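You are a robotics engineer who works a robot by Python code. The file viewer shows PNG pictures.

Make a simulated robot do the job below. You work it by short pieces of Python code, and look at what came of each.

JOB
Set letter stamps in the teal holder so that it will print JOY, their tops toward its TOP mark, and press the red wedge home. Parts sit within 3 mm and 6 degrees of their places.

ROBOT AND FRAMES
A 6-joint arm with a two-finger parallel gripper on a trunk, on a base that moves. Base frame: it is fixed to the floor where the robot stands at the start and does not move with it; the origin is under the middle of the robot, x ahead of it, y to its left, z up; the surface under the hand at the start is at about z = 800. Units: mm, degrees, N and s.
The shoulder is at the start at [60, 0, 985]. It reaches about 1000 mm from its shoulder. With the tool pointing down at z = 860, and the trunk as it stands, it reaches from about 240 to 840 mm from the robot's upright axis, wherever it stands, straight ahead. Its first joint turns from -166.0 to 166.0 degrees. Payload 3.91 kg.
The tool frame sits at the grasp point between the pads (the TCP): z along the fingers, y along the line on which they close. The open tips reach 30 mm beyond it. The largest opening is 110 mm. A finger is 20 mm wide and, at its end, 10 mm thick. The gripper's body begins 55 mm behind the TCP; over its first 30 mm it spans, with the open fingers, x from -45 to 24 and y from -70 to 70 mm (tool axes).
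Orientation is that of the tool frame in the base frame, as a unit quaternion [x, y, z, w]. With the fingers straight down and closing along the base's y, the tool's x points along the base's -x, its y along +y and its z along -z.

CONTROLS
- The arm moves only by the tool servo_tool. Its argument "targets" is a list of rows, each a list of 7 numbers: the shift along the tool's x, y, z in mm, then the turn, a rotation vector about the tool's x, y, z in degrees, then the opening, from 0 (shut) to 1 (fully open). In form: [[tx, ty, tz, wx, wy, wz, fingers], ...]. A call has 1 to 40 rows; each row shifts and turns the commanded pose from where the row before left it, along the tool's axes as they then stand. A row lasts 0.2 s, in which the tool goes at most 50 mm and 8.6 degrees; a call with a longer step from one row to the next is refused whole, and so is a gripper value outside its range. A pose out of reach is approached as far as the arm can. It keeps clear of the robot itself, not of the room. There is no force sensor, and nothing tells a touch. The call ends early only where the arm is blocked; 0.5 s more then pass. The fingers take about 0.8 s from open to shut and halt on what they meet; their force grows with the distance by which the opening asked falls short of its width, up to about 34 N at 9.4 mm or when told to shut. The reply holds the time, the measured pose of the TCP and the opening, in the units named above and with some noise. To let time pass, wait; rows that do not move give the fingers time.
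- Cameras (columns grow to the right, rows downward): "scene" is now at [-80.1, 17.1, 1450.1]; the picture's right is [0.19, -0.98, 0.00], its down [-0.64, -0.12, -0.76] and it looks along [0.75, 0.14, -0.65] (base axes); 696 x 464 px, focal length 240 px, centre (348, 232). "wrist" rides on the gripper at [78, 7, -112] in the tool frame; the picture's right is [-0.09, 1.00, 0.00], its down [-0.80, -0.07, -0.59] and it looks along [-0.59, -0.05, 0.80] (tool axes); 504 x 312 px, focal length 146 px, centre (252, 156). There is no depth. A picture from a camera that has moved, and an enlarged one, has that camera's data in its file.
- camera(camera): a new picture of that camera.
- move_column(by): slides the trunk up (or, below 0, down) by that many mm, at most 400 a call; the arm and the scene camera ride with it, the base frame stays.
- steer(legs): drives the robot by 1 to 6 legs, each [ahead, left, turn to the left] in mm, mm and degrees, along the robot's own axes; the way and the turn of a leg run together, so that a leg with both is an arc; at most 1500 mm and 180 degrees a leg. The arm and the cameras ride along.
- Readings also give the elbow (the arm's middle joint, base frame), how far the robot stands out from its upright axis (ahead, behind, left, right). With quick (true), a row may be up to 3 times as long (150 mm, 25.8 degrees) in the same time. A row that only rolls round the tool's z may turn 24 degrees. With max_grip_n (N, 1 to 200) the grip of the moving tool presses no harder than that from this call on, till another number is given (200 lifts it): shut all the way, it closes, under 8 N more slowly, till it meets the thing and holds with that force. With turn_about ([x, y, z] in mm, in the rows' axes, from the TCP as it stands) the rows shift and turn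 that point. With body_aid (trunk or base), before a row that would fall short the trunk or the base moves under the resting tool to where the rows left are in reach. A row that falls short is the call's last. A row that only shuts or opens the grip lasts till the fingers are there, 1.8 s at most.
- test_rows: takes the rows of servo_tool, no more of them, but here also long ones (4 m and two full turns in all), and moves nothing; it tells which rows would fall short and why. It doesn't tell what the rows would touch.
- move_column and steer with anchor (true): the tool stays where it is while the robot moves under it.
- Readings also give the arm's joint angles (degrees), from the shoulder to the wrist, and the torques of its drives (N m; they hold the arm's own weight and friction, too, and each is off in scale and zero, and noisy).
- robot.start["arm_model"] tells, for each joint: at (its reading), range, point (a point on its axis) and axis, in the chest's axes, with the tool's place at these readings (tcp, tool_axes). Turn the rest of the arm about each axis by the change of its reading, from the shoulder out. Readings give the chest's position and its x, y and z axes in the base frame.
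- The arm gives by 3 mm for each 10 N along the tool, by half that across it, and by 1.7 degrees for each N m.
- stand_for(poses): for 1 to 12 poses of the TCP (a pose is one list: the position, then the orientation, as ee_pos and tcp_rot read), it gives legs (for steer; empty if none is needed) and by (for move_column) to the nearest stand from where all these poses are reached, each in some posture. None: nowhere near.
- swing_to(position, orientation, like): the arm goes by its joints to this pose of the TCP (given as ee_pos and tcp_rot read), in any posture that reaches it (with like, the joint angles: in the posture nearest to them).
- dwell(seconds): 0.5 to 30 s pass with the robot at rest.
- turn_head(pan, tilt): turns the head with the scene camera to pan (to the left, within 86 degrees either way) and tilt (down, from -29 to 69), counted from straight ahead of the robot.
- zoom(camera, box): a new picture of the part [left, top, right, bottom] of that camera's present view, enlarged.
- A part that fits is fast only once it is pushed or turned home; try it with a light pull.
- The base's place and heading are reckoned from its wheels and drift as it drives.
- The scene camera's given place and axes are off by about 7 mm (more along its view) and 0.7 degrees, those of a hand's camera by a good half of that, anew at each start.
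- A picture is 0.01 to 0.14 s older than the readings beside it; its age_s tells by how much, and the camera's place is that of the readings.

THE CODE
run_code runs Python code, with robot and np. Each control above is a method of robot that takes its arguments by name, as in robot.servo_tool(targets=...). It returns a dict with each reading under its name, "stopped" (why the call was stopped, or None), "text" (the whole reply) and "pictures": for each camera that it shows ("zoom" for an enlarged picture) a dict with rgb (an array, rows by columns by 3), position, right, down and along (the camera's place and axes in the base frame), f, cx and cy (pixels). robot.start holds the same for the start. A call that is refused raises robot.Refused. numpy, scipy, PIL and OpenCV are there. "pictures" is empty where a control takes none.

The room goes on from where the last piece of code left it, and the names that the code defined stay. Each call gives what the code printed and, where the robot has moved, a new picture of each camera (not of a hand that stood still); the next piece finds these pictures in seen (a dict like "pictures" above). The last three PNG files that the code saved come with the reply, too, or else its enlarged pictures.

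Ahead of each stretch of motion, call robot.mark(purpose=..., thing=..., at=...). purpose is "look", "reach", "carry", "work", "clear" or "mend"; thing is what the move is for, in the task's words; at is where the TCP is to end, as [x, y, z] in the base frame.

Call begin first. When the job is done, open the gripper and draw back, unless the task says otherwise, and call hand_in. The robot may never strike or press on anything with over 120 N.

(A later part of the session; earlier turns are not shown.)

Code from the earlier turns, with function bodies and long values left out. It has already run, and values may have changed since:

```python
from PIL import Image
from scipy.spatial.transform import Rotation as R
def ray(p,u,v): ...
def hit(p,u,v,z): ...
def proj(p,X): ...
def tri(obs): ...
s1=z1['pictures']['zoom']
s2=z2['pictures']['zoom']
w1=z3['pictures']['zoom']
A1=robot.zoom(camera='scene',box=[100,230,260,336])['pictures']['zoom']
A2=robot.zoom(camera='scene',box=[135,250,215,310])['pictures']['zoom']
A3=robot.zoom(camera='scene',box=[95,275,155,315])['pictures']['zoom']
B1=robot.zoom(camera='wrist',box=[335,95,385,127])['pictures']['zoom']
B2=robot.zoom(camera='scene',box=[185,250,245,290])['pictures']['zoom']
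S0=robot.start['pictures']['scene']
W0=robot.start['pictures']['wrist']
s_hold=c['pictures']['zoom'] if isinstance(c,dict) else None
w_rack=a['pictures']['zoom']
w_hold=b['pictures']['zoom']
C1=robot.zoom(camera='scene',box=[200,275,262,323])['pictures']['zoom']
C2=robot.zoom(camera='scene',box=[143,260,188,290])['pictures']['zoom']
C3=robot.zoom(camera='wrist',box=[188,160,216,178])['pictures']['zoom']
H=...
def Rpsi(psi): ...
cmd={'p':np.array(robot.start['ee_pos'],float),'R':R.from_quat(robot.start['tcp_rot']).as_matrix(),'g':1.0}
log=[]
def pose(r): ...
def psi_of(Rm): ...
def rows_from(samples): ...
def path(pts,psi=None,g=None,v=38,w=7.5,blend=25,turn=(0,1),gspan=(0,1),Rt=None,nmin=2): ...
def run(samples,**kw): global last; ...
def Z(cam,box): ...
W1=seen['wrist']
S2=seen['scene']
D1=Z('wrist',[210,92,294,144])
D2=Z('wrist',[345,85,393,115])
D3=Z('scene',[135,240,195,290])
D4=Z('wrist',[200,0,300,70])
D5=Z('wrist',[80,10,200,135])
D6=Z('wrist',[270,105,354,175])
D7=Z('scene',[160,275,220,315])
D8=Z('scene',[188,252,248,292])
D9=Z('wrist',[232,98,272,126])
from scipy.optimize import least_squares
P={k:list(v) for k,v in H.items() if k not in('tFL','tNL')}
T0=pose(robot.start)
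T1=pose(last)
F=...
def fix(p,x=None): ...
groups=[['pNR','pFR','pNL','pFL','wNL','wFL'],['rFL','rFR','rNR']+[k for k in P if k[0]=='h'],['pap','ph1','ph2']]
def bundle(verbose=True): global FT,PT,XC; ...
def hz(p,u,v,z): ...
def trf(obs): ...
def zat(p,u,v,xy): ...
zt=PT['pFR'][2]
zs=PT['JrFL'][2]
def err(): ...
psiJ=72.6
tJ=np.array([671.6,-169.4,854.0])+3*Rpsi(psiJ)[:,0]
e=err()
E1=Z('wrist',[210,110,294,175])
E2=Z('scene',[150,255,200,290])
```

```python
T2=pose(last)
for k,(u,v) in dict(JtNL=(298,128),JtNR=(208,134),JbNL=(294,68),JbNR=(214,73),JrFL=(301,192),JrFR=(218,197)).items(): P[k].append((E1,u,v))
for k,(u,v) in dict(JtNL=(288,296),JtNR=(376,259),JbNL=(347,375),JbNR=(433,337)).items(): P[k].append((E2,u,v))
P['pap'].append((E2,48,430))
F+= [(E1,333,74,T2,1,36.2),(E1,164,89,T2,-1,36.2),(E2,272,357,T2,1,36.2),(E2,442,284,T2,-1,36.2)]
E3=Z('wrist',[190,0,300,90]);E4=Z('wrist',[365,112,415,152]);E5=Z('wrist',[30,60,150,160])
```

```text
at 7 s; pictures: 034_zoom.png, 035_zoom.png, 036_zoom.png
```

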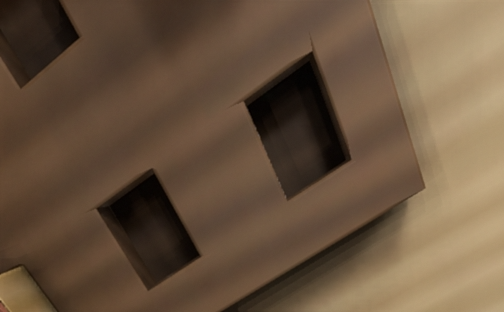

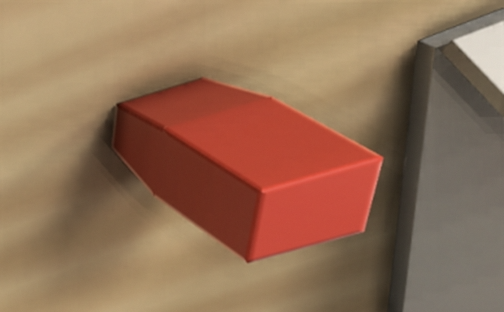

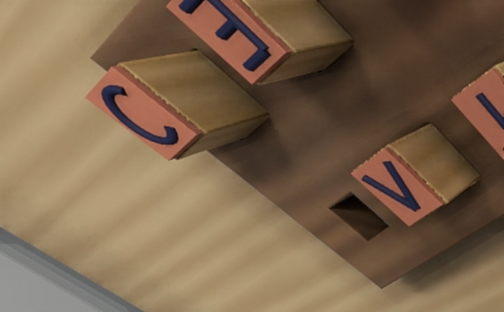

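```python
for k,(u,v) in dict(rFL=(425,187),h1FL=(351,160),h1FR=(288,200),h1NL=(313,50),h2FL=(201,256),h2FR=(148,290),h2NL=(153,168),h2NR=(97,209)).items(): P[k].append((E3,u,v))
for k,(u,v) in dict(rFR=(382,288),rNR=(91,58),h5FL=(389,226),h5FR=(368,241),h5NL=(351,192),h5NR=(329,207)).items(): P[k].append((E5,u,v))
P['WtNL']=[(A3,239,281),(D2,368,111),(E4,382,158)]
P['WtFL']=[(A3,223,258),(D2,366,205),(E4,365,231)]
P['WtNR']=[(D2,240,160),(E4,261,191)]
P['WtFR']=[(D2,239,251),(E4,248,262)]
P['WbNL']=[(A3,311,342),(D2,197,69),(E4,201,78)]
P['WbNR']=[(A3,361,312),(D2,104,108),(E4,117,103)]
P['WbFR']=[(D2,105,160),(E4,114,148)]
P['WmNL']=[(D2,264,72),(E4,272,97)]
P['WmNR']=[(D2,147,121),(E4,164,129)]
P['WmFR']=[(D2,146,203),(E4,156,195)]
groups+=[['WtNL','WtFL','WtNR','WtFR'],['WbNL','WbNR','WbFR','JbNL','JbNR'],['WmNL','WmNR','WmFR']]
bundle()
def intool(X,T=None):
    T=T or pose(last); return T[1].T@(np.array(X)-T[0])
for k in ['JtNL','JtNR','JbNL','JbNR','JrFL','JrFR']: print(k,intool(PT[k]))
```

```text
cams [-4.23 -9.69 -5.    0.35 -0.14  0.07  3.17  4.86  0.73 -0.35 -0.35 -0.08] 
sd [1.6  2.46 0.92 0.14 0.08 0.03 0.32 1.18 1.09 0.08 0.05 0.07 1.16 0.23 0.97] finger [ 4.3   0.75 29.38] rms 1.274042570115496
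tNR [ 435.26 -284.05  831.68] [1.  0.7 1.5] [[0.1, 0.9], [-0.5, 0.2], [-0.3, 0.5]]
tFR [ 482.71 -278.37  832.56] [1.1 0.8 1.5] [[-1.1, -0.7], [1.0, 0.2], [-0.3, 0.2]]
pNR [ 446.56 -259.49  832.01] [1.  0.7 1.4] [[0.1, -0.2], [2.1, 1.2], [0.5, 0.7]]
pFR [ 466.87 -257.45  831.92] [1.  0.6 1.4] [[0.9, -0.6], [-0.6, -0.2], [0.1, -0.8]]
pNL [ 441.46 -209.34  831.97] [1.  0.6 1.4] [[0.3, -2.2], [1.3, 2.2], [0.1, 0.2]]
pFL [ 461.69 -207.65  831.91] [1.1 0.6 1.4] [[0.3, -2.7], [-0.0, -0.2], [0.1, -1.6]]
wNL [ 443.11 -197.69  831.92] [1.  0.6 1.4] [[1.1, -2.5], [-0.2, 2.0], [-0.4, -0.1]]
wFL [ 457.8  -196.4   831.96] [1.  0.6 1.4] [[1.0, -2.8], [0.7, 0.6], [0.8, -0.5]]
rFL [ 618.06 -109.32  818.81] [1.  0.4 1.2] [[1.1, -0.7], [-0.3, 1.3], [1.8, -1.6]]
rFR [ 640.27 -320.16  818.77] [1.  0.7 1.2] [[-1.9, -1.4], [-1.0, 1.3], [-0.6, 1.0], [0.9, -2.0], [-0.8, 0.5]]
rNR [ 547.34 -329.67  818.81] [0.8 0.6 1.2] [[0.0, 1.8], [0.2, 1.1], [-1.4, 0.8], [-1.0, 0.9]]
h1FL [ 606.32 -124.08  818.79] [1.  0.4 1.2] [[-1.0, -1.4], [-0.9, 1.7], [-0.7, -1.4], [1.4, -2.0]]
h1FR [ 607.99 -140.67  818.82] [1.  0.4 1.2] [[-0.8, -0.2], [-0.2, 1.3], [-1.4, -1.5], [0.5, -1.0]]
h1NL [ 585.72 -126.12  818.83] [1.  0.4 1.2] [[-1.4, 0.3], [-0.7, 2.5], [-1.8, -1.6], [0.7, -1.0]]
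h2FL [ 610.62 -165.63  818.79] [1.  0.4 1.2] [[-1.1, -0.2], [-1.4, 0.5], [0.5, -0.6]]
h2FR [ 612.24 -182.3   818.81] [0.9 0.5 1.2] [[-0.6, 0.1], [-0.9, 0.8], [0.5, -0.8]]
h2NL [ 590.03 -167.76  818.82] [0.9 0.4 1.2] [[-1.3, 1.1], [-0.2, 2.4], [-0.4, -1.1]]
h2NR [ 591.82 -184.51  818.8 ] [0.9 0.4 1.2] [[-1.0, 0.2], [-0.3, 1.2], [-0.2, -1.0]]
h5FL [ 620.9  -293.85  818.9 ] [0.9 0.6 1.2] [[0.1, 1.2], [1.0, 1.0], [0.2, 2.1], [1.2, -0.7], [-0.0, 0.2]]
h5FR [ 622.48 -306.55  818.9 ] [0.9 0.6 1.2] [[1.0, -0.2], [-0.1, 0.8], [2.3, 0.9], [2.6, -1.9], [-0.6, 0.3]]
h5NL [ 606.25 -295.11  818.82] [0.9 0.6 1.2] [[-2.7, 0.8], [0.6, 0.4], [-0.7, 1.2], [-0.5, -1.8], [0.2, 0.2]]
h5NR [ 607.36 -307.76  818.83] [0.9 0.6 1.2] [[-0.3, -1.3], [-0.8, 1.2], [0.8, 0.2], [0.2, -3.5], [-0.6, 0.7]]
pap [ 718.1  -107.46  800.78] [1.3 0.5 1.4] [[1.1, 0.0], [-0.6, -1.9], [0.2, -0.1], [-0.5, 0.9]]
ph1 [ 752.21 -111.39  800.81] [1.4 0.5 1.4] [[0.3, 0.8], [1.3, -0.3], [1.0, 0.5]]
ph2 [830.05 -93.35 800.77] [1.6 0.6 1.4] [[-0.1, -0.7], [0.1, -0.5]]
JtNL [ 672.59 -159.37  833.5 ] [1.1 0.5 1.4] [[-2.0, -0.6], [-1.0, -8.6], [-2.5, 1.4], [1.9, -1.0], [-1.3, 0.6]]
JtNR [ 666.66 -178.09  833.5 ] [1.  0.5 1.3] [[-0.6, -1.5], [-0.9, -11.3], [-1.0, 0.8], [1.1, -0.5], [-1.3, 0.7]]
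JbNL [ 673.56 -159.73  800.86] [1.  0.5 1.3] [[-1.6, -0.2], [1.5, -10.6], [-0.8, 2.4], [-0.2, -1.3], [-0.7, 0.8]]
JbNR [ 667.37 -178.74  800.91] [1.  0.5 1.3] [[2.2, -0.5], [-0.6, -13.7], [0.0, 1.7], [1.1, -0.7], [-0.1, 1.5]]
JrFL [ 687.42 -164.25  834.5 ] [1.1 0.5 1.6] [[-1.4, -0.4], [-1.6, 0.9], [1.4, -2.5]]
JrFR [ 681.92 -182.63  834.09] [1.1 0.5 1.5] [[-0.7, -1.0], [-0.6, 0.7], [0.7, -1.8]]
WtNL [725.89 -20.56 830.21] [1.2 0.5 1.3] [[2.1, -0.4], [-0.4, 7.6], [1.1, -1.4]]
WtFL [737.92 -20.54 830.28] [1.2 0.5 1.3] [[0.2, 0.6], [-1.0, 6.0], [0.9, -1.6]]
WtNR [725.43 -34.43 830.25] [1.3 0.6 1.3] [[-2.2, 7.5], [1.8, -2.0]]
WtFR [737.49 -34.58 830.27] [1.3 0.5 1.3] [[-1.2, 6.3], [1.1, -2.5]]
WbNL [726.81 -22.7  800.73] [1.3 0.6 1.3] [[5.0, -4.8], [-0.3, 4.0], [2.8, -2.3]]
WbNR [726.59 -34.23 800.74] [1.2 0.6 1.3] [[4.0, -4.3], [-0.3, 2.7], [2.7, -2.0]]
WbFR [734.3  -34.56 800.85] [1.4 0.6 1.3] [[-0.1, 4.2], [0.2, -4.4]]
WmNL [723.75 -22.56 814.07] [1.3 1.1 1.8] [[-2.7, 3.4], [2.4, -1.5]]
WmNR [723.62 -36.15 814.07] [1.3 1.  1.8] [[-3.2, 2.3], [2.7, -1.2]]
WmFR [735.13 -36.48 814.09] [1.3 0.9 1.8] [[-0.8, 2.8], [0.7, -1.9]]
F [-4.36  7.25]
F [-2.98  5.64]
F [-2.83  0.06]
F [ 0.69 -4.18]
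F [0.31 0.41]
F [ 0.45 -3.34]
F [ 0.97 -4.62]
F [3.36 2.52]
F [0.42 3.26]
JtNL [-2.7  10.49 17.86]
JtNR [-2.62 -9.15 17.94]
JbNL [-3.71 10.56 50.5 ]
JbNR [-3.47 -9.43 50.53]
JrFL [-18.31  10.25  16.87]
JrFR [-18.55  -8.94  17.36]
at 7 s; pictures: none, as the robot has not moved
```

```python
np.set_printoptions(precision=4,suppress=True,linewidth=170)
def camtool(p,T): 
    return T[1].T@(p['position']-T[0]), T[1].T@np.array(p['along']),T[1].T@np.array(p['right'])
for nm,p,T in [('W0',W0,T0),('w_rack',w_rack,T0),('C3',C3,T0),('W1',W1,T1),('D1',D1,T1),('D9',D9,T1),('seen',seen['wrist'],T2),('E1',E1,T2),('E3',E3,T2),('E5',E5,T2)]:
    print(nm,p['position'],*camtool(p,T),p['age_s'])
for nm,p in [('S0',S0),('C2',C2),('S2',S2),('D3',D3),('E2',E2)]: print(nm,p['position'],p['along'],p['right'])
rr=robot.camera(camera='wrist');print(rr['text']); print(rr['pictures']['wrist']['position'])
print(last['text'])
```

```text
W0 [ 361.    17.6 1175.3] [  77.3       6.3244 -112.1876] [-0.5925 -0.0537  0.8037] [-0.0888  0.996   0.0011] 0.023
w_rack [ 361.    17.6 1175.3] [  77.3       6.3244 -112.1876] [-0.5925 -0.0537  0.8037] [-0.0888  0.996   0.0011] 0.023
C3 [ 361.    17.6 1175.3] [  77.3       6.3244 -112.1876] [-0.5925 -0.0537  0.8037] [-0.0888  0.996   0.0011] 0.022
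W1 [ 608.3 -141.1 1016.8] [  77.8055    5.7847 -110.3098] [-0.5928 -0.0515  0.8036] [-0.084   0.9964  0.0018] 0.035
D1 [ 608.3 -141.1 1016.8] [  77.8055    5.7847 -110.3098] [-0.5928 -0.0515  0.8036] [-0.084   0.9964  0.0018] 0.035
D9 [ 608.3 -141.1 1016.8] [  77.8055    5.7847 -110.3098] [-0.5928 -0.0515  0.8036] [-0.084   0.9964  0.0018] 0.035
seen [ 595.1 -140.8  963.5] [  76.7269    4.5695 -112.1653] [-0.5937 -0.0501  0.8032] [-0.0871  0.9962 -0.0023] 0.049
E1 [ 595.1 -140.8  963.5] [  76.7269    4.5695 -112.1653] [-0.5937 -0.0501  0.8032] [-0.0871  0.9962 -0.0023] 0.049
E3 [ 595.1 -140.8  963.5] [  76.7269    4.5695 -112.1653] [-0.5937 -0.0501  0.8032] [-0.0871  0.9962 -0.0023] 0.049
E5 [ 595.1 -140.8  963.5] [  76.7269    4.5695 -112.1653] [-0.5937 -0.0501  0.8032] [-0.0871  0.9962 -0.0023] 0.049
S0 [ -80.1   17.1 1450.1] [ 0.7464  0.1419 -0.6502] [ 0.1868 -0.9824  0.    ]
C2 [-117.1  -74.6 1450.8] [ 0.4378 -0.6272 -0.6441] [-0.8198 -0.5727  0.0004]
S2 [-115.3  -75.5 1450.9] [ 0.4369 -0.6269 -0.645 ] [-0.8199 -0.5725  0.0011]
D3 [-115.3  -75.5 1450.9] [ 0.4369 -0.6269 -0.645 ] [-0.8199 -0.5725  0.0011]
E2 [-115.2  -75.5 1451. ] [ 0.4369 -0.6269 -0.6451] [-0.8199 -0.5726  0.0012]
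taken
[ 595.1 -140.8  963.5]
clock: 6.8
ee_pos: [666.9, -168.5, 851.4]
tcp_rot: [0.151, 0.989, -0.002, 0.0]
grip_width: 36.2
joint angles: [9.5, 55.8, 0.0, 61.6, -0.2, 62.5, 7.8]
joint torques: [-0.29, -26.5, -0.64, -7.43, -1.09, -0.11, -0.03]
elbow: [383.0, -53.7, 1266.4]
joints allow a turn about the tool's z of: [160.0, -180.0]
trunk travel left (down, up): [-400.0, 140.0]
robot x, y, heading: [-3.3, -0.5, 0.1]
stands out: [725.0, 280.0, 280.0, 280.0]
chest position: [1.6, -0.3, 984.7]
chest axes: [[1.0, 0.0, -0.0018], [0.0, 1.0, 0.0005], [0.0018, -0.0005, 1.0]]
head pan, tilt: [-55.1, 40.1]
at 7 s; pictures: none, as the robot has not moved
```

```python
Tc1=(np.array([678,-174,905.]),Rpsi(69));Tc2=(cmd['p'].copy(),cmd['R'].copy())
for nm,p,T in [('W0',W0,T0),('W1',W1,Tc1),('E1',E1,Tc2)]:
    print(nm,*camtool(p,T))
AM=robot.start['arm_model']
def fk(r):
    q=np.array(r['joint angles'])-AM['at'];p=np.array(AM['tcp']);Q=np.array(AM['tool_axes']).T
    for i in range(6,-1,-1):
        ax=np.array(AM['axis'][i])
        if np.linalg.norm(ax)<.5: continue
        M=R.from_rotvec(ax/np.linalg.norm(ax)*np.radians(q[i])).as_matrix();c_=np.array(AM['point'][i]);p=c_+M@(p-c_);Q=M@Q
    C=np.array(r['chest axes']).T
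    return np.array(r['chest position'])+C@p,C@Q
for r_,p in [(robot.start,W0),(log[0],W1),(log[1],E1)]:
    T=fk(r_);print(T[0],r_['ee_pos'],*camtool(p,T))
print(robot.start['text'])
```

```text
W0 [  77.3       6.3244 -112.1876] [-0.5925 -0.0537  0.8037] [-0.0888  0.996   0.0011]
W1 [  76.8609    5.7365 -111.8   ] [-0.591  -0.05    0.8051] [-0.0837  0.9965  0.0004]
E1 [  77.8541    4.5286 -110.8   ] [-0.5942 -0.0528  0.8026] [-0.0864  0.9962  0.0016]
[ 438.0212   11.0714 1061.643 ] [438.3, 11.5, 1063.1] [  77.0103    6.5229 -113.6648] [-0.5924 -0.0521  0.8039] [-0.0887  0.996  -0.0009]
[ 677.9709 -174.9939  905.6974] [678.7, -174.1, 906.3] [  77.1622    7.119  -111.0945] [-0.5908 -0.0533  0.805 ] [-0.0865  0.9962  0.0024]
[ 666.2    -168.317   851.9746] [666.9, -168.5, 851.4] [  75.9768    4.9464 -111.595 ] [-0.5934 -0.0526  0.8032] [-0.0897  0.9959 -0.001 ]
clock: 0.0
ee_pos: [438.3, 11.5, 1063.1]
tcp_rot: [0.0, 1.0, 0.001, 0.0]
grip_width: 110.2
joint angles: [-11.7, 12.0, 0.0, 94.1, 0.0, 73.9, 11.7]
joint torques: [-0.16, -11.21, -0.74, -8.56, -1.1, 0.04, -0.1]
elbow: [99.8, 8.0, 1415.8]
trunk travel left (down, up): [-400.0, 140.0]
robot x, y, heading: [-3.3, -0.5, 0.1]
stands out: [484.0, 280.0, 280.0, 280.0]
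chest position: [0.5, -0.6, 983.4]
chest axes: [[1.0, 0.0, -0.0004], [0.0, 1.0, -0.0001], [0.0004, 0.0001, 1.0]]
head pan, tilt: [10.8, 40.5]
at 7 s; pictures: none, as the robot has not moved
```

```python
np.set_printoptions(precision=2,suppress=True,linewidth=190)
def key(p): return (p['cam'],)+tuple(np.round(p['position'],1))+tuple(np.round(p['along'],3))
MN_t=np.array([77.6,6.3,-111.8])
_r=np.array([-0.087,0.9962,0.0]);_a=np.array([-0.5928,-0.052,0.8036]);_r-=_a*(_r@_a)/(_a@_a);_r/=np.linalg.norm(_r);_a/=np.linalg.norm(_a)
MN_R=np.column_stack([_r,np.cross(_a,_r),_a])
TOOL={key(W0):[T0],key(D1):[T1,Tc1],key(E1):[T2,Tc2]}
SC_TOOL={id(D3):key(D1),id(E2):key(E1)}
FW=[(D1,396,198,1,50.8),(D1,101,222,-1,50.8),(w_rack,309,6,-1,110.2),(E1,333,74,1,36.2),(E1,164,89,-1,36.2)]
FS=[(D3,287,276,key(D1),1,50.8),(D3,459,209,key(D1),-1,50.8),(E2,272,357,key(E1),1,36.2),(E2,442,284,key(E1),-1,36.2)]
def rot(v): return R.from_rotvec(np.radians(v)).as_matrix()
def camM(p):
    M=np.column_stack([p['right'],p['down'],p['along']]);u,_,vt=np.linalg.svd(M);return u@vt
def mk(p,t,M): return dict(position=t,right=M[:,0],down=M[:,1],along=M[:,2],f=p['f'],cx=p['cx'],cy=p['cy'])
def mount(xc): return MN_t+MN_R@xc[6:9],MN_R@rot(xc[9:12])
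def toolof(p,e):   # true tool pose of a wrist view
    M=camM(p);Q=M@MN_R.T;t=p['position']-Q@MN_t
    return t+e[:3],rot(e[3:])@Q
def fixv(p,xc,e):
    if p['cam']=='scene':
        M=camM(p);return mk(p,p['position']+M@xc[:3]+e[:3],rot(e[3:])@M@rot(xc[3:6]))
    t,Q=toolof(p,e);mt,mR=mount(xc);return mk(p,t+Q@mt,Q@mR)
VE={}
def fix(p): return fixv(p,XC,VE.get(key(p),np.zeros(6)))
def camT(p): mt,mR=mount(XC);return mk(p,mt,mR)   # wrist picture in tool axes
DIST=[]
def bundle(verbose=True):
    global XC,PT,FT,VE
    keys=list(P);views={}
    for k in keys:
        for p,u,v in P[k]: views.setdefault(key(p),p)
    vk=list(views);nv=len(vk);o=15+6*nv
    x0=np.r_[np.zeros(12),[9,0.7,29.5],np.zeros(6*nv),np.concatenate([PT[k] if k in PT else trf(P[k])[0] for k in keys])]
    sig=np.array([4,4,6,.45,.45,.45,2.3,2.3,3,.25,.25,.25])
    kc={}
    def K(p):
        if id(p) not in kc: kc[id(p)]=key(p)
        return kc[id(p)]
    def sg(p): return 1.0*max(1,p['f']/(1441 if p['cam']=='scene' else 875)*0.7)
    def res(x):
        out=[x[:12]/sig,(x[12:15]-[9,0.7,29.7])/[1.5,1,.5]];cache={}
        ve={k:x[15+6*i:21+6*i] for i,k in enumerate(vk)}
        base={k:fixv(views[k],x,ve[k]) for k in vk}
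        def fx(p):
            b=dict(base[K(p)]);b['f'],b['cx'],b['cy']=p['f'],p['cx'],p['cy'];return b
        for k in vk:
            out.append(ve[k]/[.8,.8,.8,.12,.12,.12])
            for T in TOOL.get(k,[]):
                t,Q=toolof(views[k],ve[k]);out.append((t-T[0])/.8);out.append(np.degrees(R.from_matrix(Q@T[1].T).as_rotvec())/.15)
        pts={k:x[o+3*i:o+3+3*i] for i,k in enumerate(keys)}
        for k in keys:
            for p,u,v in P[k]: out.append((proj(fx(p),pts[k])-[u,v])/sg(p))
        mt,mR=mount(x)
        for p,u,v,s,op in FW: out.append((proj(mk(p,mt,mR),[x[12],s*(op/2+x[13]),x[14]])-[u,v])/sg(p)/2)
        for p,u,v,k,s,op in FS:
            t,Q=toolof(views[k],ve[k]);out.append((proj(fx(p),t+Q@np.array([x[12],s*(op/2+x[13]),x[14]]))-[u,v])/sg(p)/2)
        for g in groups:
            z=np.array([pts[k][2] for k in g]); out.append((z-z.mean())/0.15)
        return np.concatenate(out)
    s=least_squares(res,x0,loss='soft_l1',max_nfev=25); XC=s.x[:12];FT=s.x[12:15];PT={k:s.x[o+3*i:o+3+3*i] for i,k in enumerate(keys)}
    VE={k:s.x[15+6*i:21+6*i] for i,k in enumerate(vk)}
    sd=np.sqrt(np.diag(np.linalg.inv(s.jac.T@s.jac)))
    print('cams',XC,'\nsd',sd[:15],'finger',FT,'rms',np.sqrt(np.mean(s.fun**2)),'mount',mount(XC)[0])
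    for k in vk: print(k[:4],VE[k])
    if verbose:
        for i,k in enumerate(keys): print(k,PT[k],sd[o+3*i:o+3+3*i].round(1),[np.round(proj(fix(p),PT[k])-[u,v],1).tolist() for p,u,v in P[k]])
        for p,u,v,s_,op in FW: print('FW',proj(camT(p),[FT[0],s_*(op/2+FT[1]),FT[2]])-[u,v])
import time;t_=time.time();bundle();print(time.time()-t_)
def truetool(p): return toolof(p,VE.get(key(p),np.zeros(6)))
print(truetool(E1)[0],psi_of(truetool(E1)[1]))
for k in ['JtNL','JtNR','JbNL','JbNR','JrFL','JrFR']: print(k,intool(PT[k],truetool(E1)))
```

```text
cams [ 2.03 -2.83 -3.57  0.58 -0.42  0.39  0.87  4.62  0.13 -0.08 -0.02  0.02] 
sd [1.67 2.83 2.   0.15 0.11 0.14 0.46 2.12 1.34 0.13 0.11 0.13 2.47 0.21 0.5 ] finger [ 5.94  0.99 29.66] rms 0.5603143459965136 mount [  73.75    6.84 -114.44]
('scene', np.float64(-80.1), np.float64(17.1), np.float64(1450.1)) [ 0.45  0.1   0.3   0.02 -0.18 -0.02]
('scene', np.float64(-117.1), np.float64(-74.6), np.float64(1450.8)) [ 0.    0.02 -0.1   0.02 -0.01  0.  ]
('wrist', np.float64(361.0), np.float64(17.6), np.float64(1175.3)) [-0.39 -0.28 -0.24 -0.05  0.02  0.01]
('scene', np.float64(-115.3), np.float64(-75.5), np.float64(1450.9)) [-0.14  0.26 -0.02  0.03  0.01 -0.01]
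('wrist', np.float64(608.3), np.float64(-141.1), np.float64(1016.8)) [ 0.46  0.28  0.49  0.06 -0.09 -0.08]
('wrist', np.float64(595.1), np.float64(-140.8), np.float64(963.5)) [ 0.02  1.42  0.24 -0.02  0.05 -0.02]
('scene', np.float64(-115.2), np.float64(-75.5), np.float64(1451.0)) [-0.04  0.06 -0.02  0.03  0.01  0.02]
tNR [ 432.92 -283.54  830.88] [2.  1.3 1.4] [[0.6, 1.8], [-1.5, -0.2], [0.0, 0.2]]
tFR [ 480.44 -278.02  831.66] [2.2 1.3 1.3] [[-1.0, -0.1], [0.6, 0.2], [-0.4, 0.5]]
pNR [ 444.21 -259.05  831.45] [2.1 1.2 1.2] [[0.1, 0.4], [1.1, 0.5], [0.6, 0.7]]
pFR [ 464.46 -257.02  831.38] [2.2 1.2 1.2] [[0.5, 0.0], [-1.5, -0.6], [-0.1, -0.7]]
pNL [ 439.1  -209.29  831.42] [2.1 1.  1.2] [[-0.1, -0.6], [1.0, 0.7], [0.1, 0.3]]
pFL [ 459.22 -207.54  831.37] [2.2 1.  1.2] [[-0.5, -0.9], [-0.1, -1.1], [-0.1, -1.6]]
wNL [ 440.73 -197.67  831.39] [2.1 1.  1.2] [[0.5, -0.6], [-0.3, 0.6], [-0.3, -0.1]]
wFL [ 455.33 -196.32  831.42] [2.2 1.  1.2] [[-0.0, -0.8], [0.7, -0.3], [0.7, -0.5]]
rFL [ 616.68 -108.75  817.6 ] [2.4 0.7 1. ] [[0.8, 0.5], [0.0, 0.2], [0.2, 0.0]]
rFR [ 638.76 -320.01  817.49] [2.3 1.3 1. ] [[-1.4, -0.9], [-1.0, 0.3], [-0.9, 0.1], [0.0, 0.5], [-0.9, -0.2]]
rNR [ 545.7  -329.64  817.58] [2.  1.2 1. ] [[0.1, 0.4], [-0.1, -0.2], [0.1, -0.1], [0.1, 0.2]]
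h1FL [ 604.78 -123.67  817.54] [2.3 0.8 1. ] [[-0.6, -0.6], [-0.6, 0.3], [0.4, 0.5], [0.1, -0.6]]
h1FR [ 606.5  -140.38  817.56] [2.3 0.8 1. ] [[-0.2, 0.3], [0.3, -0.2], [-0.6, 0.4], [-0.3, 0.1]]
h1NL [ 583.88 -125.66  817.59] [2.3 0.7 1. ] [[-1.0, 1.4], [-0.2, 0.1], [-0.6, -0.3], [-0.2, 0.2]]
h2FL [ 609.26 -165.49  817.55] [2.3 0.8 1. ] [[-0.3, -0.3], [-0.6, -0.6], [0.4, 0.6]]
h2FR [ 610.91 -182.28  817.58] [2.3 0.9 1. ] [[0.4, -0.3], [-0.2, -0.3], [0.5, 0.2]]
h2NL [ 588.36 -167.65  817.59] [2.2 0.8 1. ] [[-0.2, 1.0], [0.2, 0.5], [-0.5, -0.3]]
h2NR [ 590.27 -184.55  817.57] [2.2 0.9 1. ] [[0.3, -0.4], [0.2, -0.2], [0.0, 0.0]]
h5FL [ 619.36 -293.8   817.62] [2.2 1.2 1. ] [[0.9, 1.3], [0.6, 0.6], [0.3, 0.9], [0.5, 1.6], [0.2, -0.6]]
h5FR [ 620.99 -306.57  817.6 ] [2.2 1.2 1. ] [[1.8, -0.3], [-0.0, 0.2], [2.3, -0.0], [1.7, 0.5], [-0.5, -0.2]]
h5NL [ 604.69 -295.16  817.55] [2.2 1.2 1. ] [[-1.8, 0.4], [0.7, -0.0], [-0.6, 0.1], [-1.3, 0.5], [0.5, -0.4]]
h5NR [ 605.94 -307.74  817.58] [2.2 1.2 1. ] [[0.1, -1.7], [-0.7, 0.2], [1.0, -0.7], [-0.5, -1.0], [-0.0, 0.4]]
pap [ 717.23 -107.08  800.69] [2.7 0.8 1.2] [[0.7, -0.4], [-1.3, -0.5], [-0.1, -0.4], [-0.3, 0.1]]
ph1 [ 751.65 -111.12  800.73] [2.8 0.9 1.2] [[0.2, 0.3], [1.1, 0.9], [0.6, 0.7]]
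ph2 [830.03 -92.87 800.71] [3.1 1.  1.2] [[-0.2, -0.3], [-0.2, -0.2]]
JtNL [ 671.89 -159.35  832.29] [2.5 0.9 1. ] [[-0.9, 1.2], [-0.1, 0.7], [-1.0, 0.1], [0.6, 0.1], [0.4, 0.2]]
JtNR [ 665.81 -178.17  832.52] [2.4 0.9 1. ] [[0.4, -0.6], [-1.0, -1.7], [0.6, -0.5], [0.1, 0.7], [0.3, -0.4]]
JbNL [ 672.31 -159.38  800.65] [2.5 0.9 1. ] [[-2.2, 1.1], [1.4, -0.2], [-0.5, 0.0], [-1.3, 0.3], [-0.5, -0.0]]
JbNR [ 666.14 -178.45  800.69] [2.4 0.9 1. ] [[1.5, 0.4], [-1.0, -3.2], [0.5, -0.1], [0.2, 1.0], [0.1, 0.4]]
JrFL [ 686.7  -164.26  833.85] [2.5 0.9 1.2] [[-1.1, 0.1], [-0.4, 0.5], [0.1, -0.7]]
JrFR [ 681.14 -182.74  833.34] [2.5 1.  1.1] [[0.1, -0.6], [0.5, 0.0], [-0.5, -0.2]]
WtNL [723.89 -20.23 831.52] [2.8 0.8 1. ] [[0.3, -0.5], [0.2, 0.1], [0.0, -0.1]]
WtFL [736.02 -20.18 831.57] [2.8 0.8 1. ] [[-1.6, 0.6], [-0.4, -0.6], [-0.2, 0.4]]
WtNR [723.47 -34.09 831.53] [2.7 0.8 1. ] [[-1.2, 0.6], [1.0, -0.4]]
WtFR [735.61 -34.23 831.54] [2.8 0.8 1. ] [[-0.3, 0.3], [0.2, -0.2]]
WbNL [725.92 -21.34 800.61] [2.8 0.7 1. ] [[1.0, -0.9], [0.2, 0.1], [0.2, -0.1]]
WbNR [725.74 -33.01 800.61] [2.8 0.7 1. ] [[0.5, -0.7], [0.1, -0.6], [0.2, 0.5]]
WbFR [733.65 -33.14 800.68] [2.8 0.8 1. ] [[1.8, 1.3], [-1.1, -1.7]]
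WmNL [723.59 -20.48 813.05] [2.8 0.9 1.2] [[0.1, -0.1], [-0.1, 0.1]]
WmNR [723.48 -34.29 813.03] [2.8 0.8 1.2] [[-0.6, -0.6], [0.4, 0.6]]
WmFR [735.12 -34.63 813.08] [2.8 0.9 1.2] [[1.8, -0.0], [-1.3, -0.1]]
FW [-0.2  -0.79]
FW [ 0.45 -0.96]
FW [-0.02 -0.25]
FW [0.97 0.05]
FW [-0.36 -1.16]
14.781490564346313
[ 667.44 -168.77  852.08] 72.62653547186315
JtNL [-1.42 10.37 19.77]
JtNR [-1.23 -9.41 19.59]
JbNL [-1.79 10.53 51.41]
JbNR [-1.6  -9.51 51.42]
JrFL [-17.01  10.09  18.23]
JrFR [-17.23  -9.2   18.78]
at 7 s; pictures: none, as the robot has not moved
```

```python
E6=Z('scene',[160,268,187,286])
im=Image.fromarray(E1['rgb']).crop((100,50,400,300)).resize((1200,1000),Image.BICUBIC);im.save('a.png')
Image.fromarray(E6['rgb']).save('b.png')
```

```text
at 7 s; pictures: a.png, b.png
```

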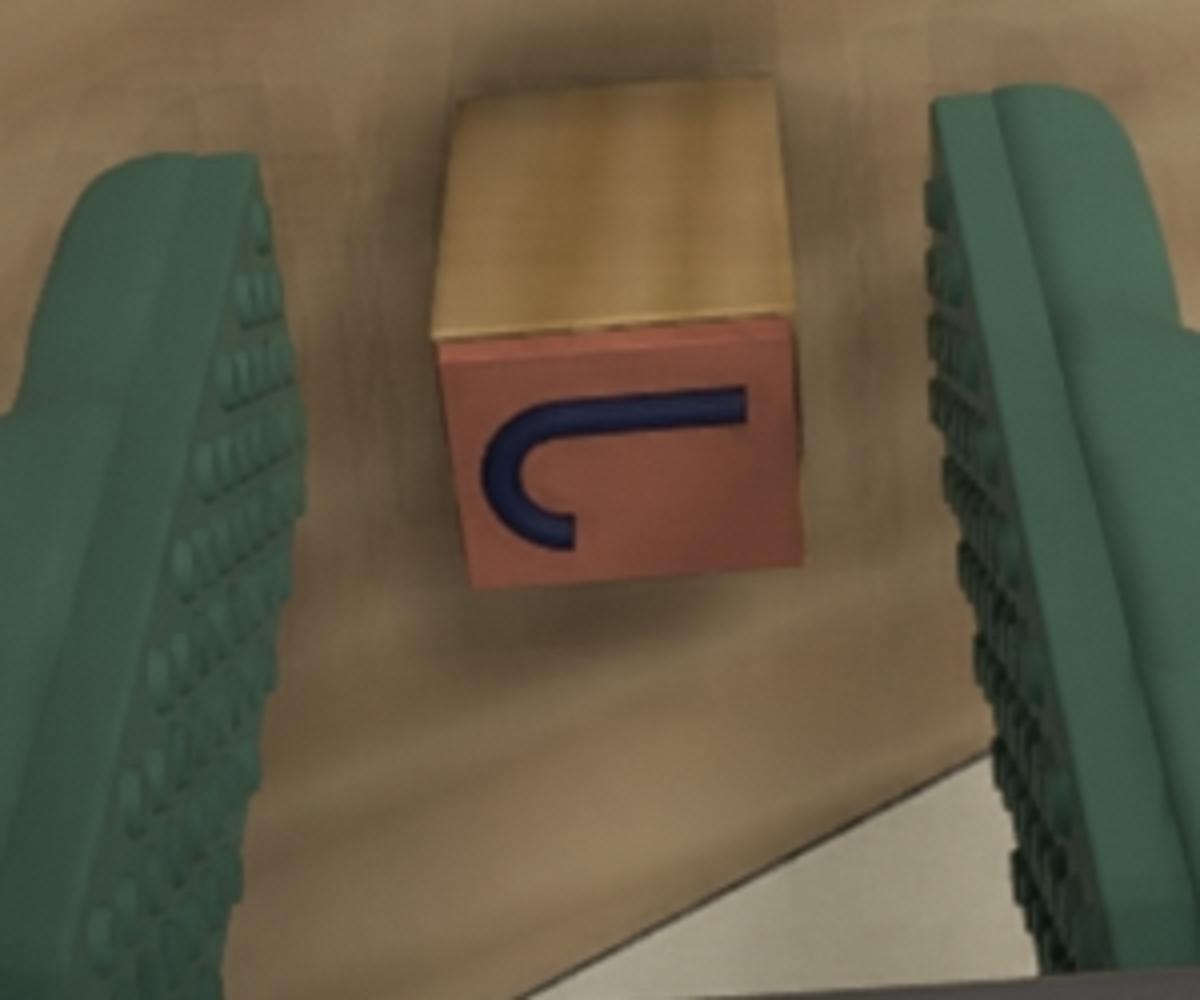

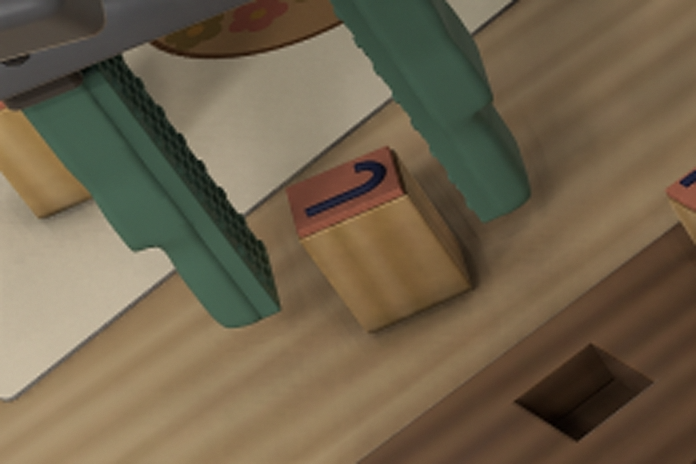

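```python
def hitax(p,u,v,ax,val):
    o,d=ray(p,u,v);return o+d*(val-o[ax])/d[ax]
ct=camT(E1)
for uv in [(163.75,88),(176,160),(175,152),(175,175),(333,74),(332.5,150)]:
    print(uv,hitax(ct,*uv,2,29.66))
# near edge of left pad further up
for uv in [(255,152),(200,380),(150,580),(100,800),(75,960)]:
    print(uv,hitax(ct,uv[0]/4+100,uv[1]/4+50,1,-19.09))
for uv in [(305,440),(290,600),(260,790),(228,950)]:
    print('far',uv,hitax(ct,uv[0]/4+100,uv[1]/4+50,1,-18.1))
```

```text
(163.75, 88) [  5.9  -19.07  29.66]
(176, 160) [-13.09 -19.21  29.66]
(175, 152) [-10.85 -19.1   29.66]
(175, 175) [-17.32 -20.1   29.66]
(333, 74) [ 5.97 18.87 29.66]
(332.5, 150) [-13.59  18.39  29.66]
(255, 152) [  5.85 -19.09  29.77]
(200, 380) [  6.23 -19.09   3.96]
(150, 580) [  6.7  -19.09 -13.91]
(100, 800) [  6.58 -19.09 -28.98]
(75, 960) [  5.39 -19.09 -36.96]
far (305, 440) [ -9.6  -18.1   23.86]
far (290, 600) [-11.73 -18.1   10.76]
far (260, 790) [-11.79 -18.1   -5.68]
far (228, 950) [-10.75 -18.1  -18.67]
at 7 s; pictures: none, as the robot has not moved
```

```python
import inspect
src_note='finger half width 10'
_old=least_squares
def least_squares(fun,x0,**kw):
    return _old(lambda x:np.r_[fun(x),(x[12]-9.8)/0.3],x0,**kw)
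bundle(False)
Tt=truetool(E1)
for k in ['JtNL','JtNR','JbNL','JbNR','JrFL','JrFR']: print(k,PT[k],intool(PT[k],Tt))
for k in ['pNR','pFR','pNL','pFL','wNL','wFL']: print(k,PT[k])
robot.mark(purpose='reach',thing='letter stamp J',at=(cmd['p']+cmd['R']@[-2,0.4,-1]).tolist())
q=cmd['p']+cmd['R']@np.array([-2,0.4,-1.0])
r=run([(q,cmd['R'],0.27),(q,cmd['R'],0.0)],max_grip_n=18)
G1=Z('wrist',[220,115,284,160]);G2=Z('scene',[160,268,187,286])
```

```text
cams [ 2.   -1.06 -2.01  0.64 -0.45  0.4   0.74  2.67 -0.08 -0.47 -0.    0.03] 
sd [1.71 2.61 1.96 0.16 0.11 0.15 0.42 1.7  1.2  0.25 0.1  0.14 1.96 0.21 0.56] finger [ 7.04  0.86 29.49] rms 0.7573080565095478 mount [  75.44    6.85 -113.45]
('scene', np.float64(-80.1), np.float64(17.1), np.float64(1450.1)) [ 0.45 -0.27  0.33 -0.02 -0.2  -0.03]
('scene', np.float64(-117.1), np.float64(-74.6), np.float64(1450.8)) [-0.01  0.06 -0.06  0.02 -0.02  0.01]
('wrist', np.float64(361.0), np.float64(17.6), np.float64(1175.3)) [ 0.13 -0.28 -0.17 -0.04  0.42  0.03]
('scene', np.float64(-115.3), np.float64(-75.5), np.float64(1450.9)) [-0.21  0.25  0.07  0.05  0.   -0.  ]
('wrist', np.float64(608.3), np.float64(-141.1), np.float64(1016.8)) [ 0.31  0.27  0.6   0.07 -0.09 -0.09]
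('wrist', np.float64(595.1), np.float64(-140.8), np.float64(963.5)) [ 0.26  1.32  0.33 -0.04  0.07 -0.02]
('scene', np.float64(-115.2), np.float64(-75.5), np.float64(1451.0)) [-0.01  0.07  0.01  0.03  0.    0.03]
JtNL [ 671.25 -159.19  832.14] [-0.51 10.36 20.01]
JtNR [ 665.17 -177.97  832.4 ] [-0.31 -9.39 19.8 ]
JbNL [ 671.89 -159.3   800.45] [-1.13 10.52 51.7 ]
JbNR [ 665.74 -178.34  800.49] [-0.94 -9.49 51.7 ]
JrFL [ 686.06 -164.11  833.72] [-16.11  10.08  18.44]
JrFR [ 680.5  -182.56  833.24] [-16.31  -9.19  18.97]
pNR [ 443.77 -258.7   831.37]
pFR [ 464.   -256.69  831.29]
pNL [ 438.67 -209.04  831.34]
pFL [ 458.77 -207.31  831.29]
wNL [ 440.29 -197.45  831.3 ]
wFL [ 454.87 -196.11  831.33]
n 2 t 8.1 stopped None pos [ 668.8 -168.   854. ] err [-1.27  0.62  0.3 ] psi 72.64 roterr [0.03 0.23 0.04] grip 19.2 tq [0.16, -27.31, -0.85, -7.79, -0.98, 0.1, -0.06]
at 8 s; pictures: scene, wrist, 040_zoom.png, 041_zoom.png
```

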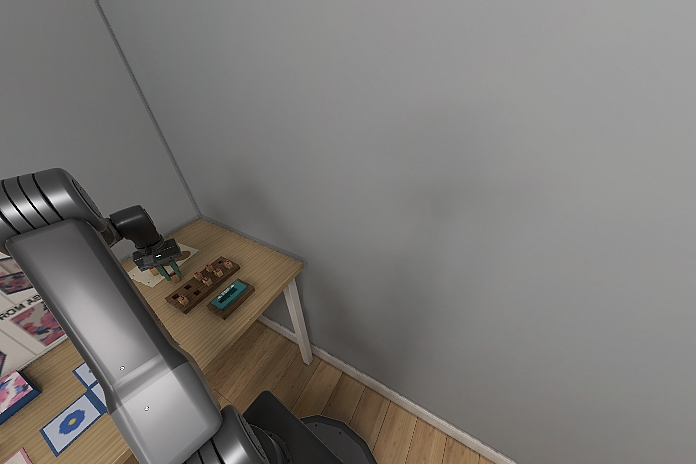

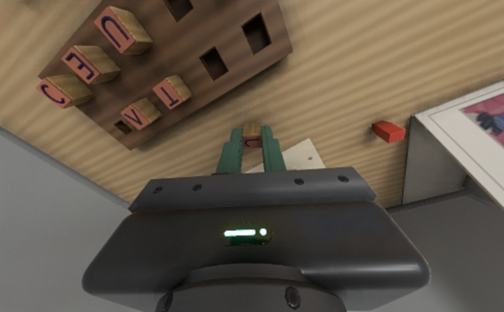

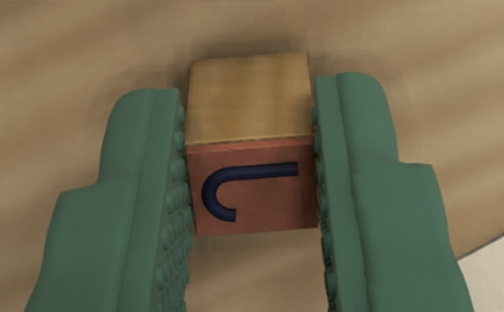

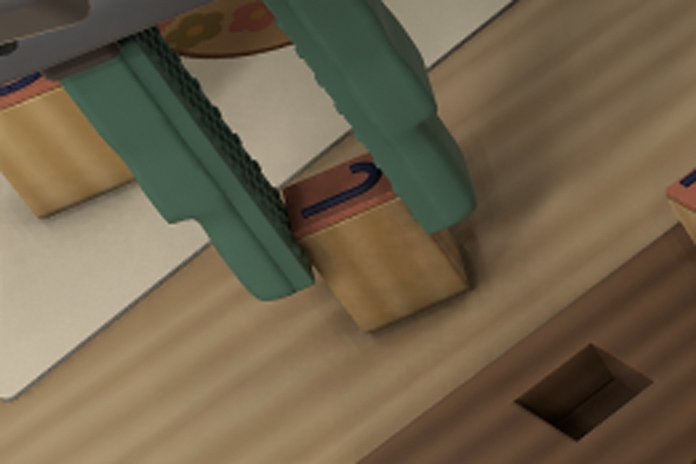

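```python
TOOL[key(G1)]=[pose(last),(cmd['p'].copy(),cmd['R'].copy())]
psiH=5.9
tgt=np.array([451.5,-240.8,892.])
robot.mark(purpose='carry',thing='letter stamp J',at=[451.5,-243,866])
p0=cmd['p'].copy()
r=run(path([p0+[0,0,62],tgt+[0,0,22],tgt],psi=psiH,v=34,turn=(0.12,0.9),blend=25))
TOOL[key(dict(r['pictures']['wrist'],cam='wrist'))]=[pose(last),(cmd['p'].copy(),cmd['R'].copy())]
K1=Z('wrist',[200,70,304,160]);K2=Z('scene',[200,265,262,323])
```

```text
n 15 t 11.5 stopped None pos [ 452.3 -241.6  892.3] err [ 0.8 -0.8  0.3] psi 5.68 roterr [-0.33  0.15 -0.22] grip 19.3 tq [-0.76, -18.38, -0.55, -6.35, -1.03, -0.03, -0.06]
Traceback (most recent call last):
  File "code23", line 7, in <module>
    TOOL[key(dict(r['pictures']['wrist'],cam='wrist'))]=[pose(last),(cmd['p'].copy(),cmd['R'].copy())]
                  ~~~~~~~~~~~~~^^^^^^^^^
KeyError: 'wrist'
at 12 s; pictures: scene, wrist
```

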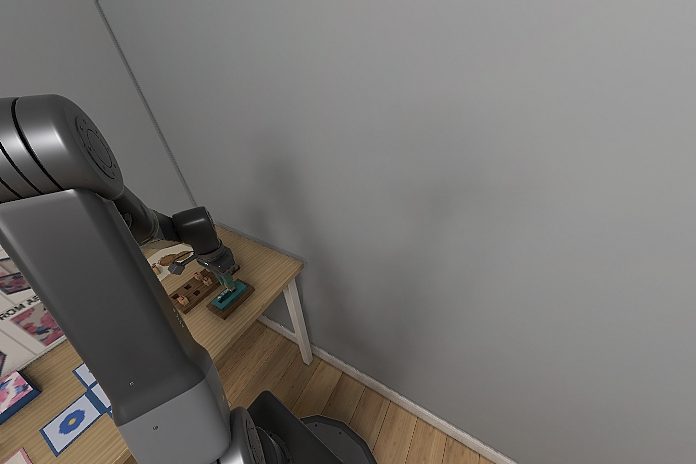

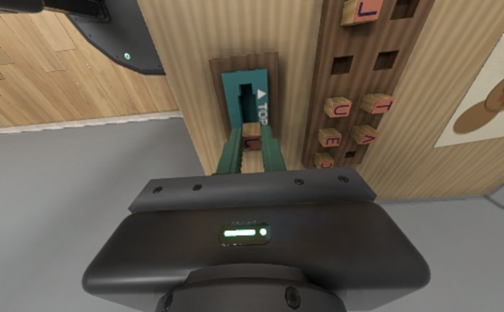

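```python
def reg(p): TOOL[key(p)]=[pose(last),(cmd['p'].copy(),cmd['R'].copy())]
K1=Z('wrist',[206,78,290,152]);reg(K1)
K2=Z('scene',[208,272,256,312])
K3=Z('wrist',[200,45,300,107])
Image.fromarray(K1['rgb']).resize((K1['rgb'].shape[1]*3,K1['rgb'].shape[0]*3),Image.BICUBIC).save('a.png')
Image.fromarray(K2['rgb']).save('b.png')
Image.fromarray(K3['rgb']).resize((K3['rgb'].shape[1]*2,K3['rgb'].shape[0]*2),Image.BICUBIC).save('c.png')
print(K1['f'],K1['rgb'].shape,K3['f'])
```

```text
615.2 (312, 504, 3) 734.2
at 12 s; pictures: a.png, b.png, c.png
```

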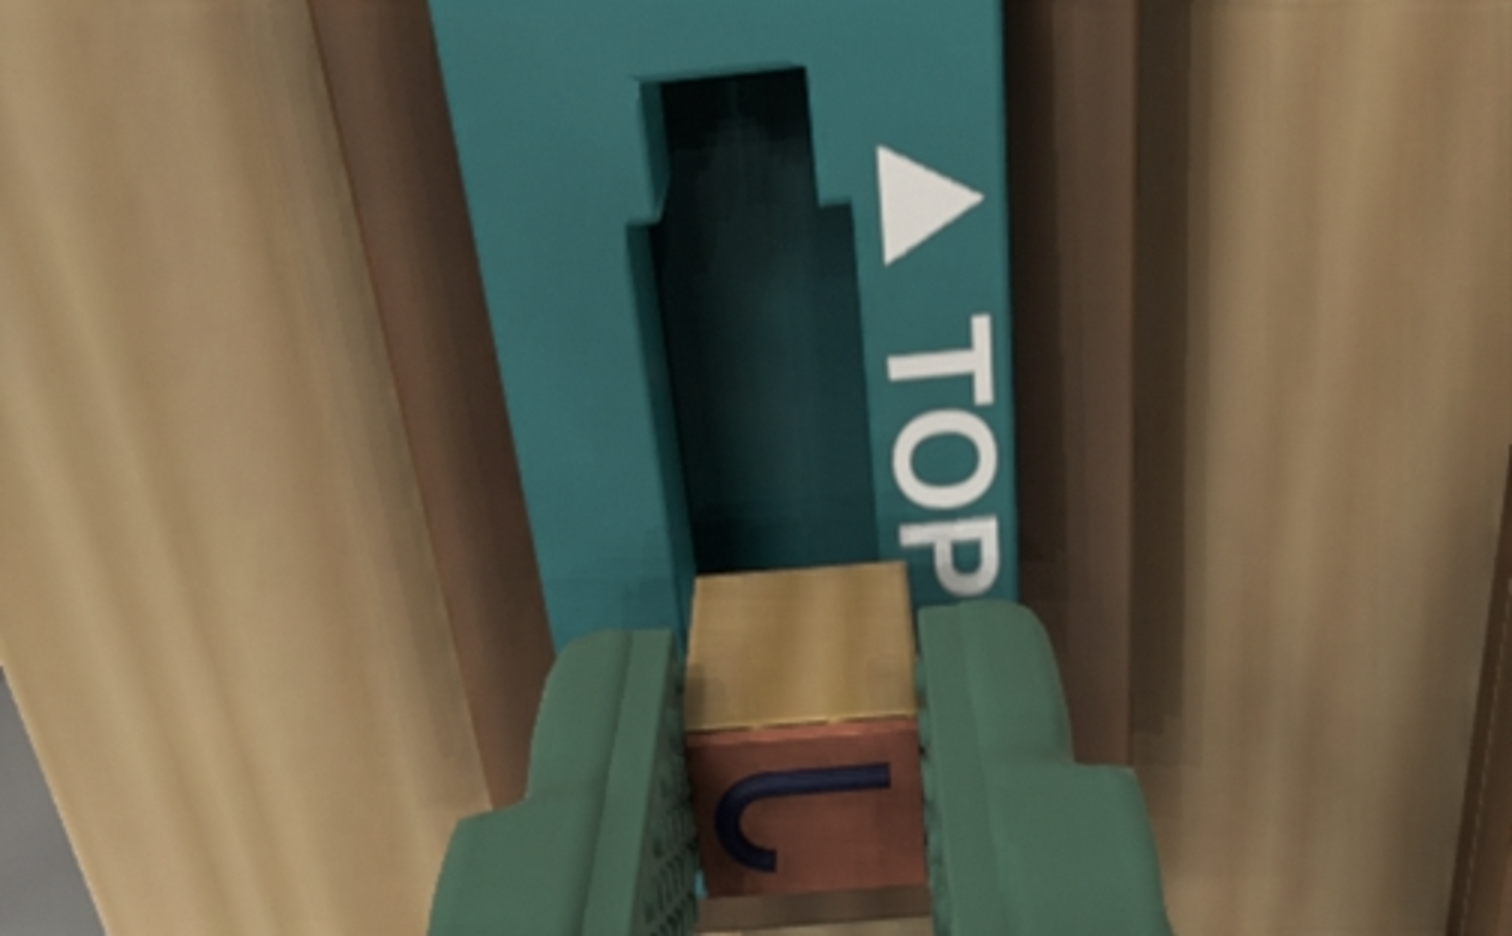

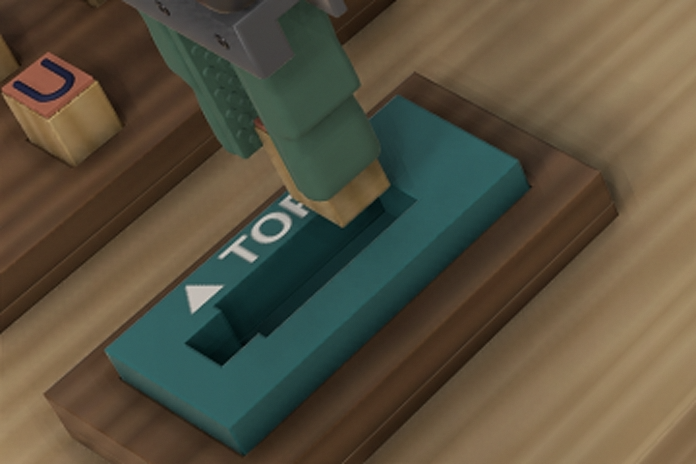

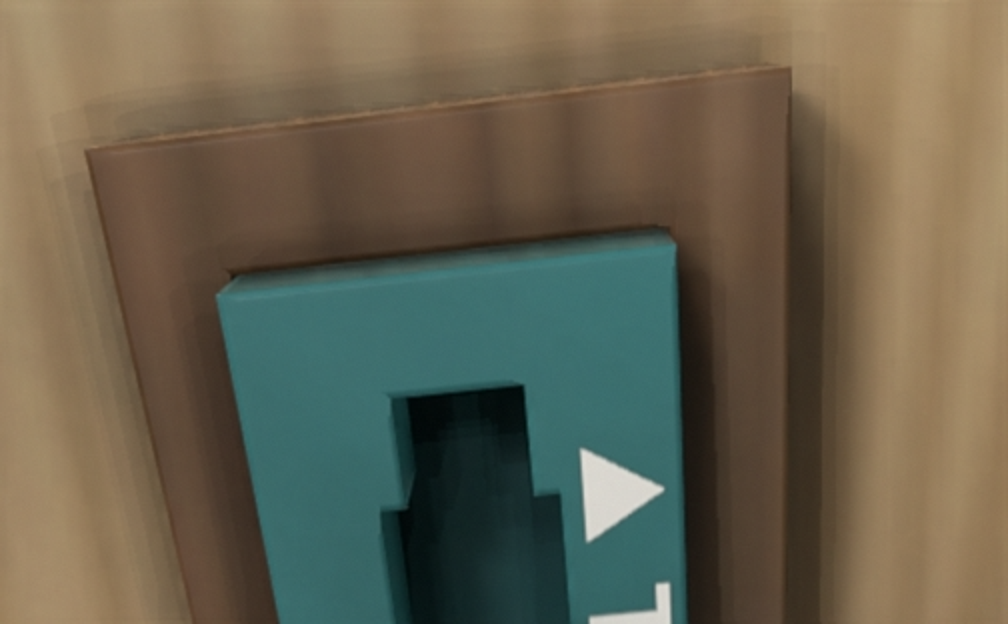

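```python
K4=Z('wrist',[320,0,430,85]);K5=Z('wrist',[310,110,400,180]);K6=Z('wrist',[222,112,282,152])
Image.fromarray(K4['rgb']).resize((1008,624),Image.BICUBIC).save('a.png')
Image.fromarray(K5['rgb']).resize((1008,624),Image.BICUBIC).save('b.png')
Image.fromarray(K6['rgb']).resize((1512,936),Image.BICUBIC).save('c.png')
```

```text
at 12 s; pictures: a.png, b.png, c.png
```

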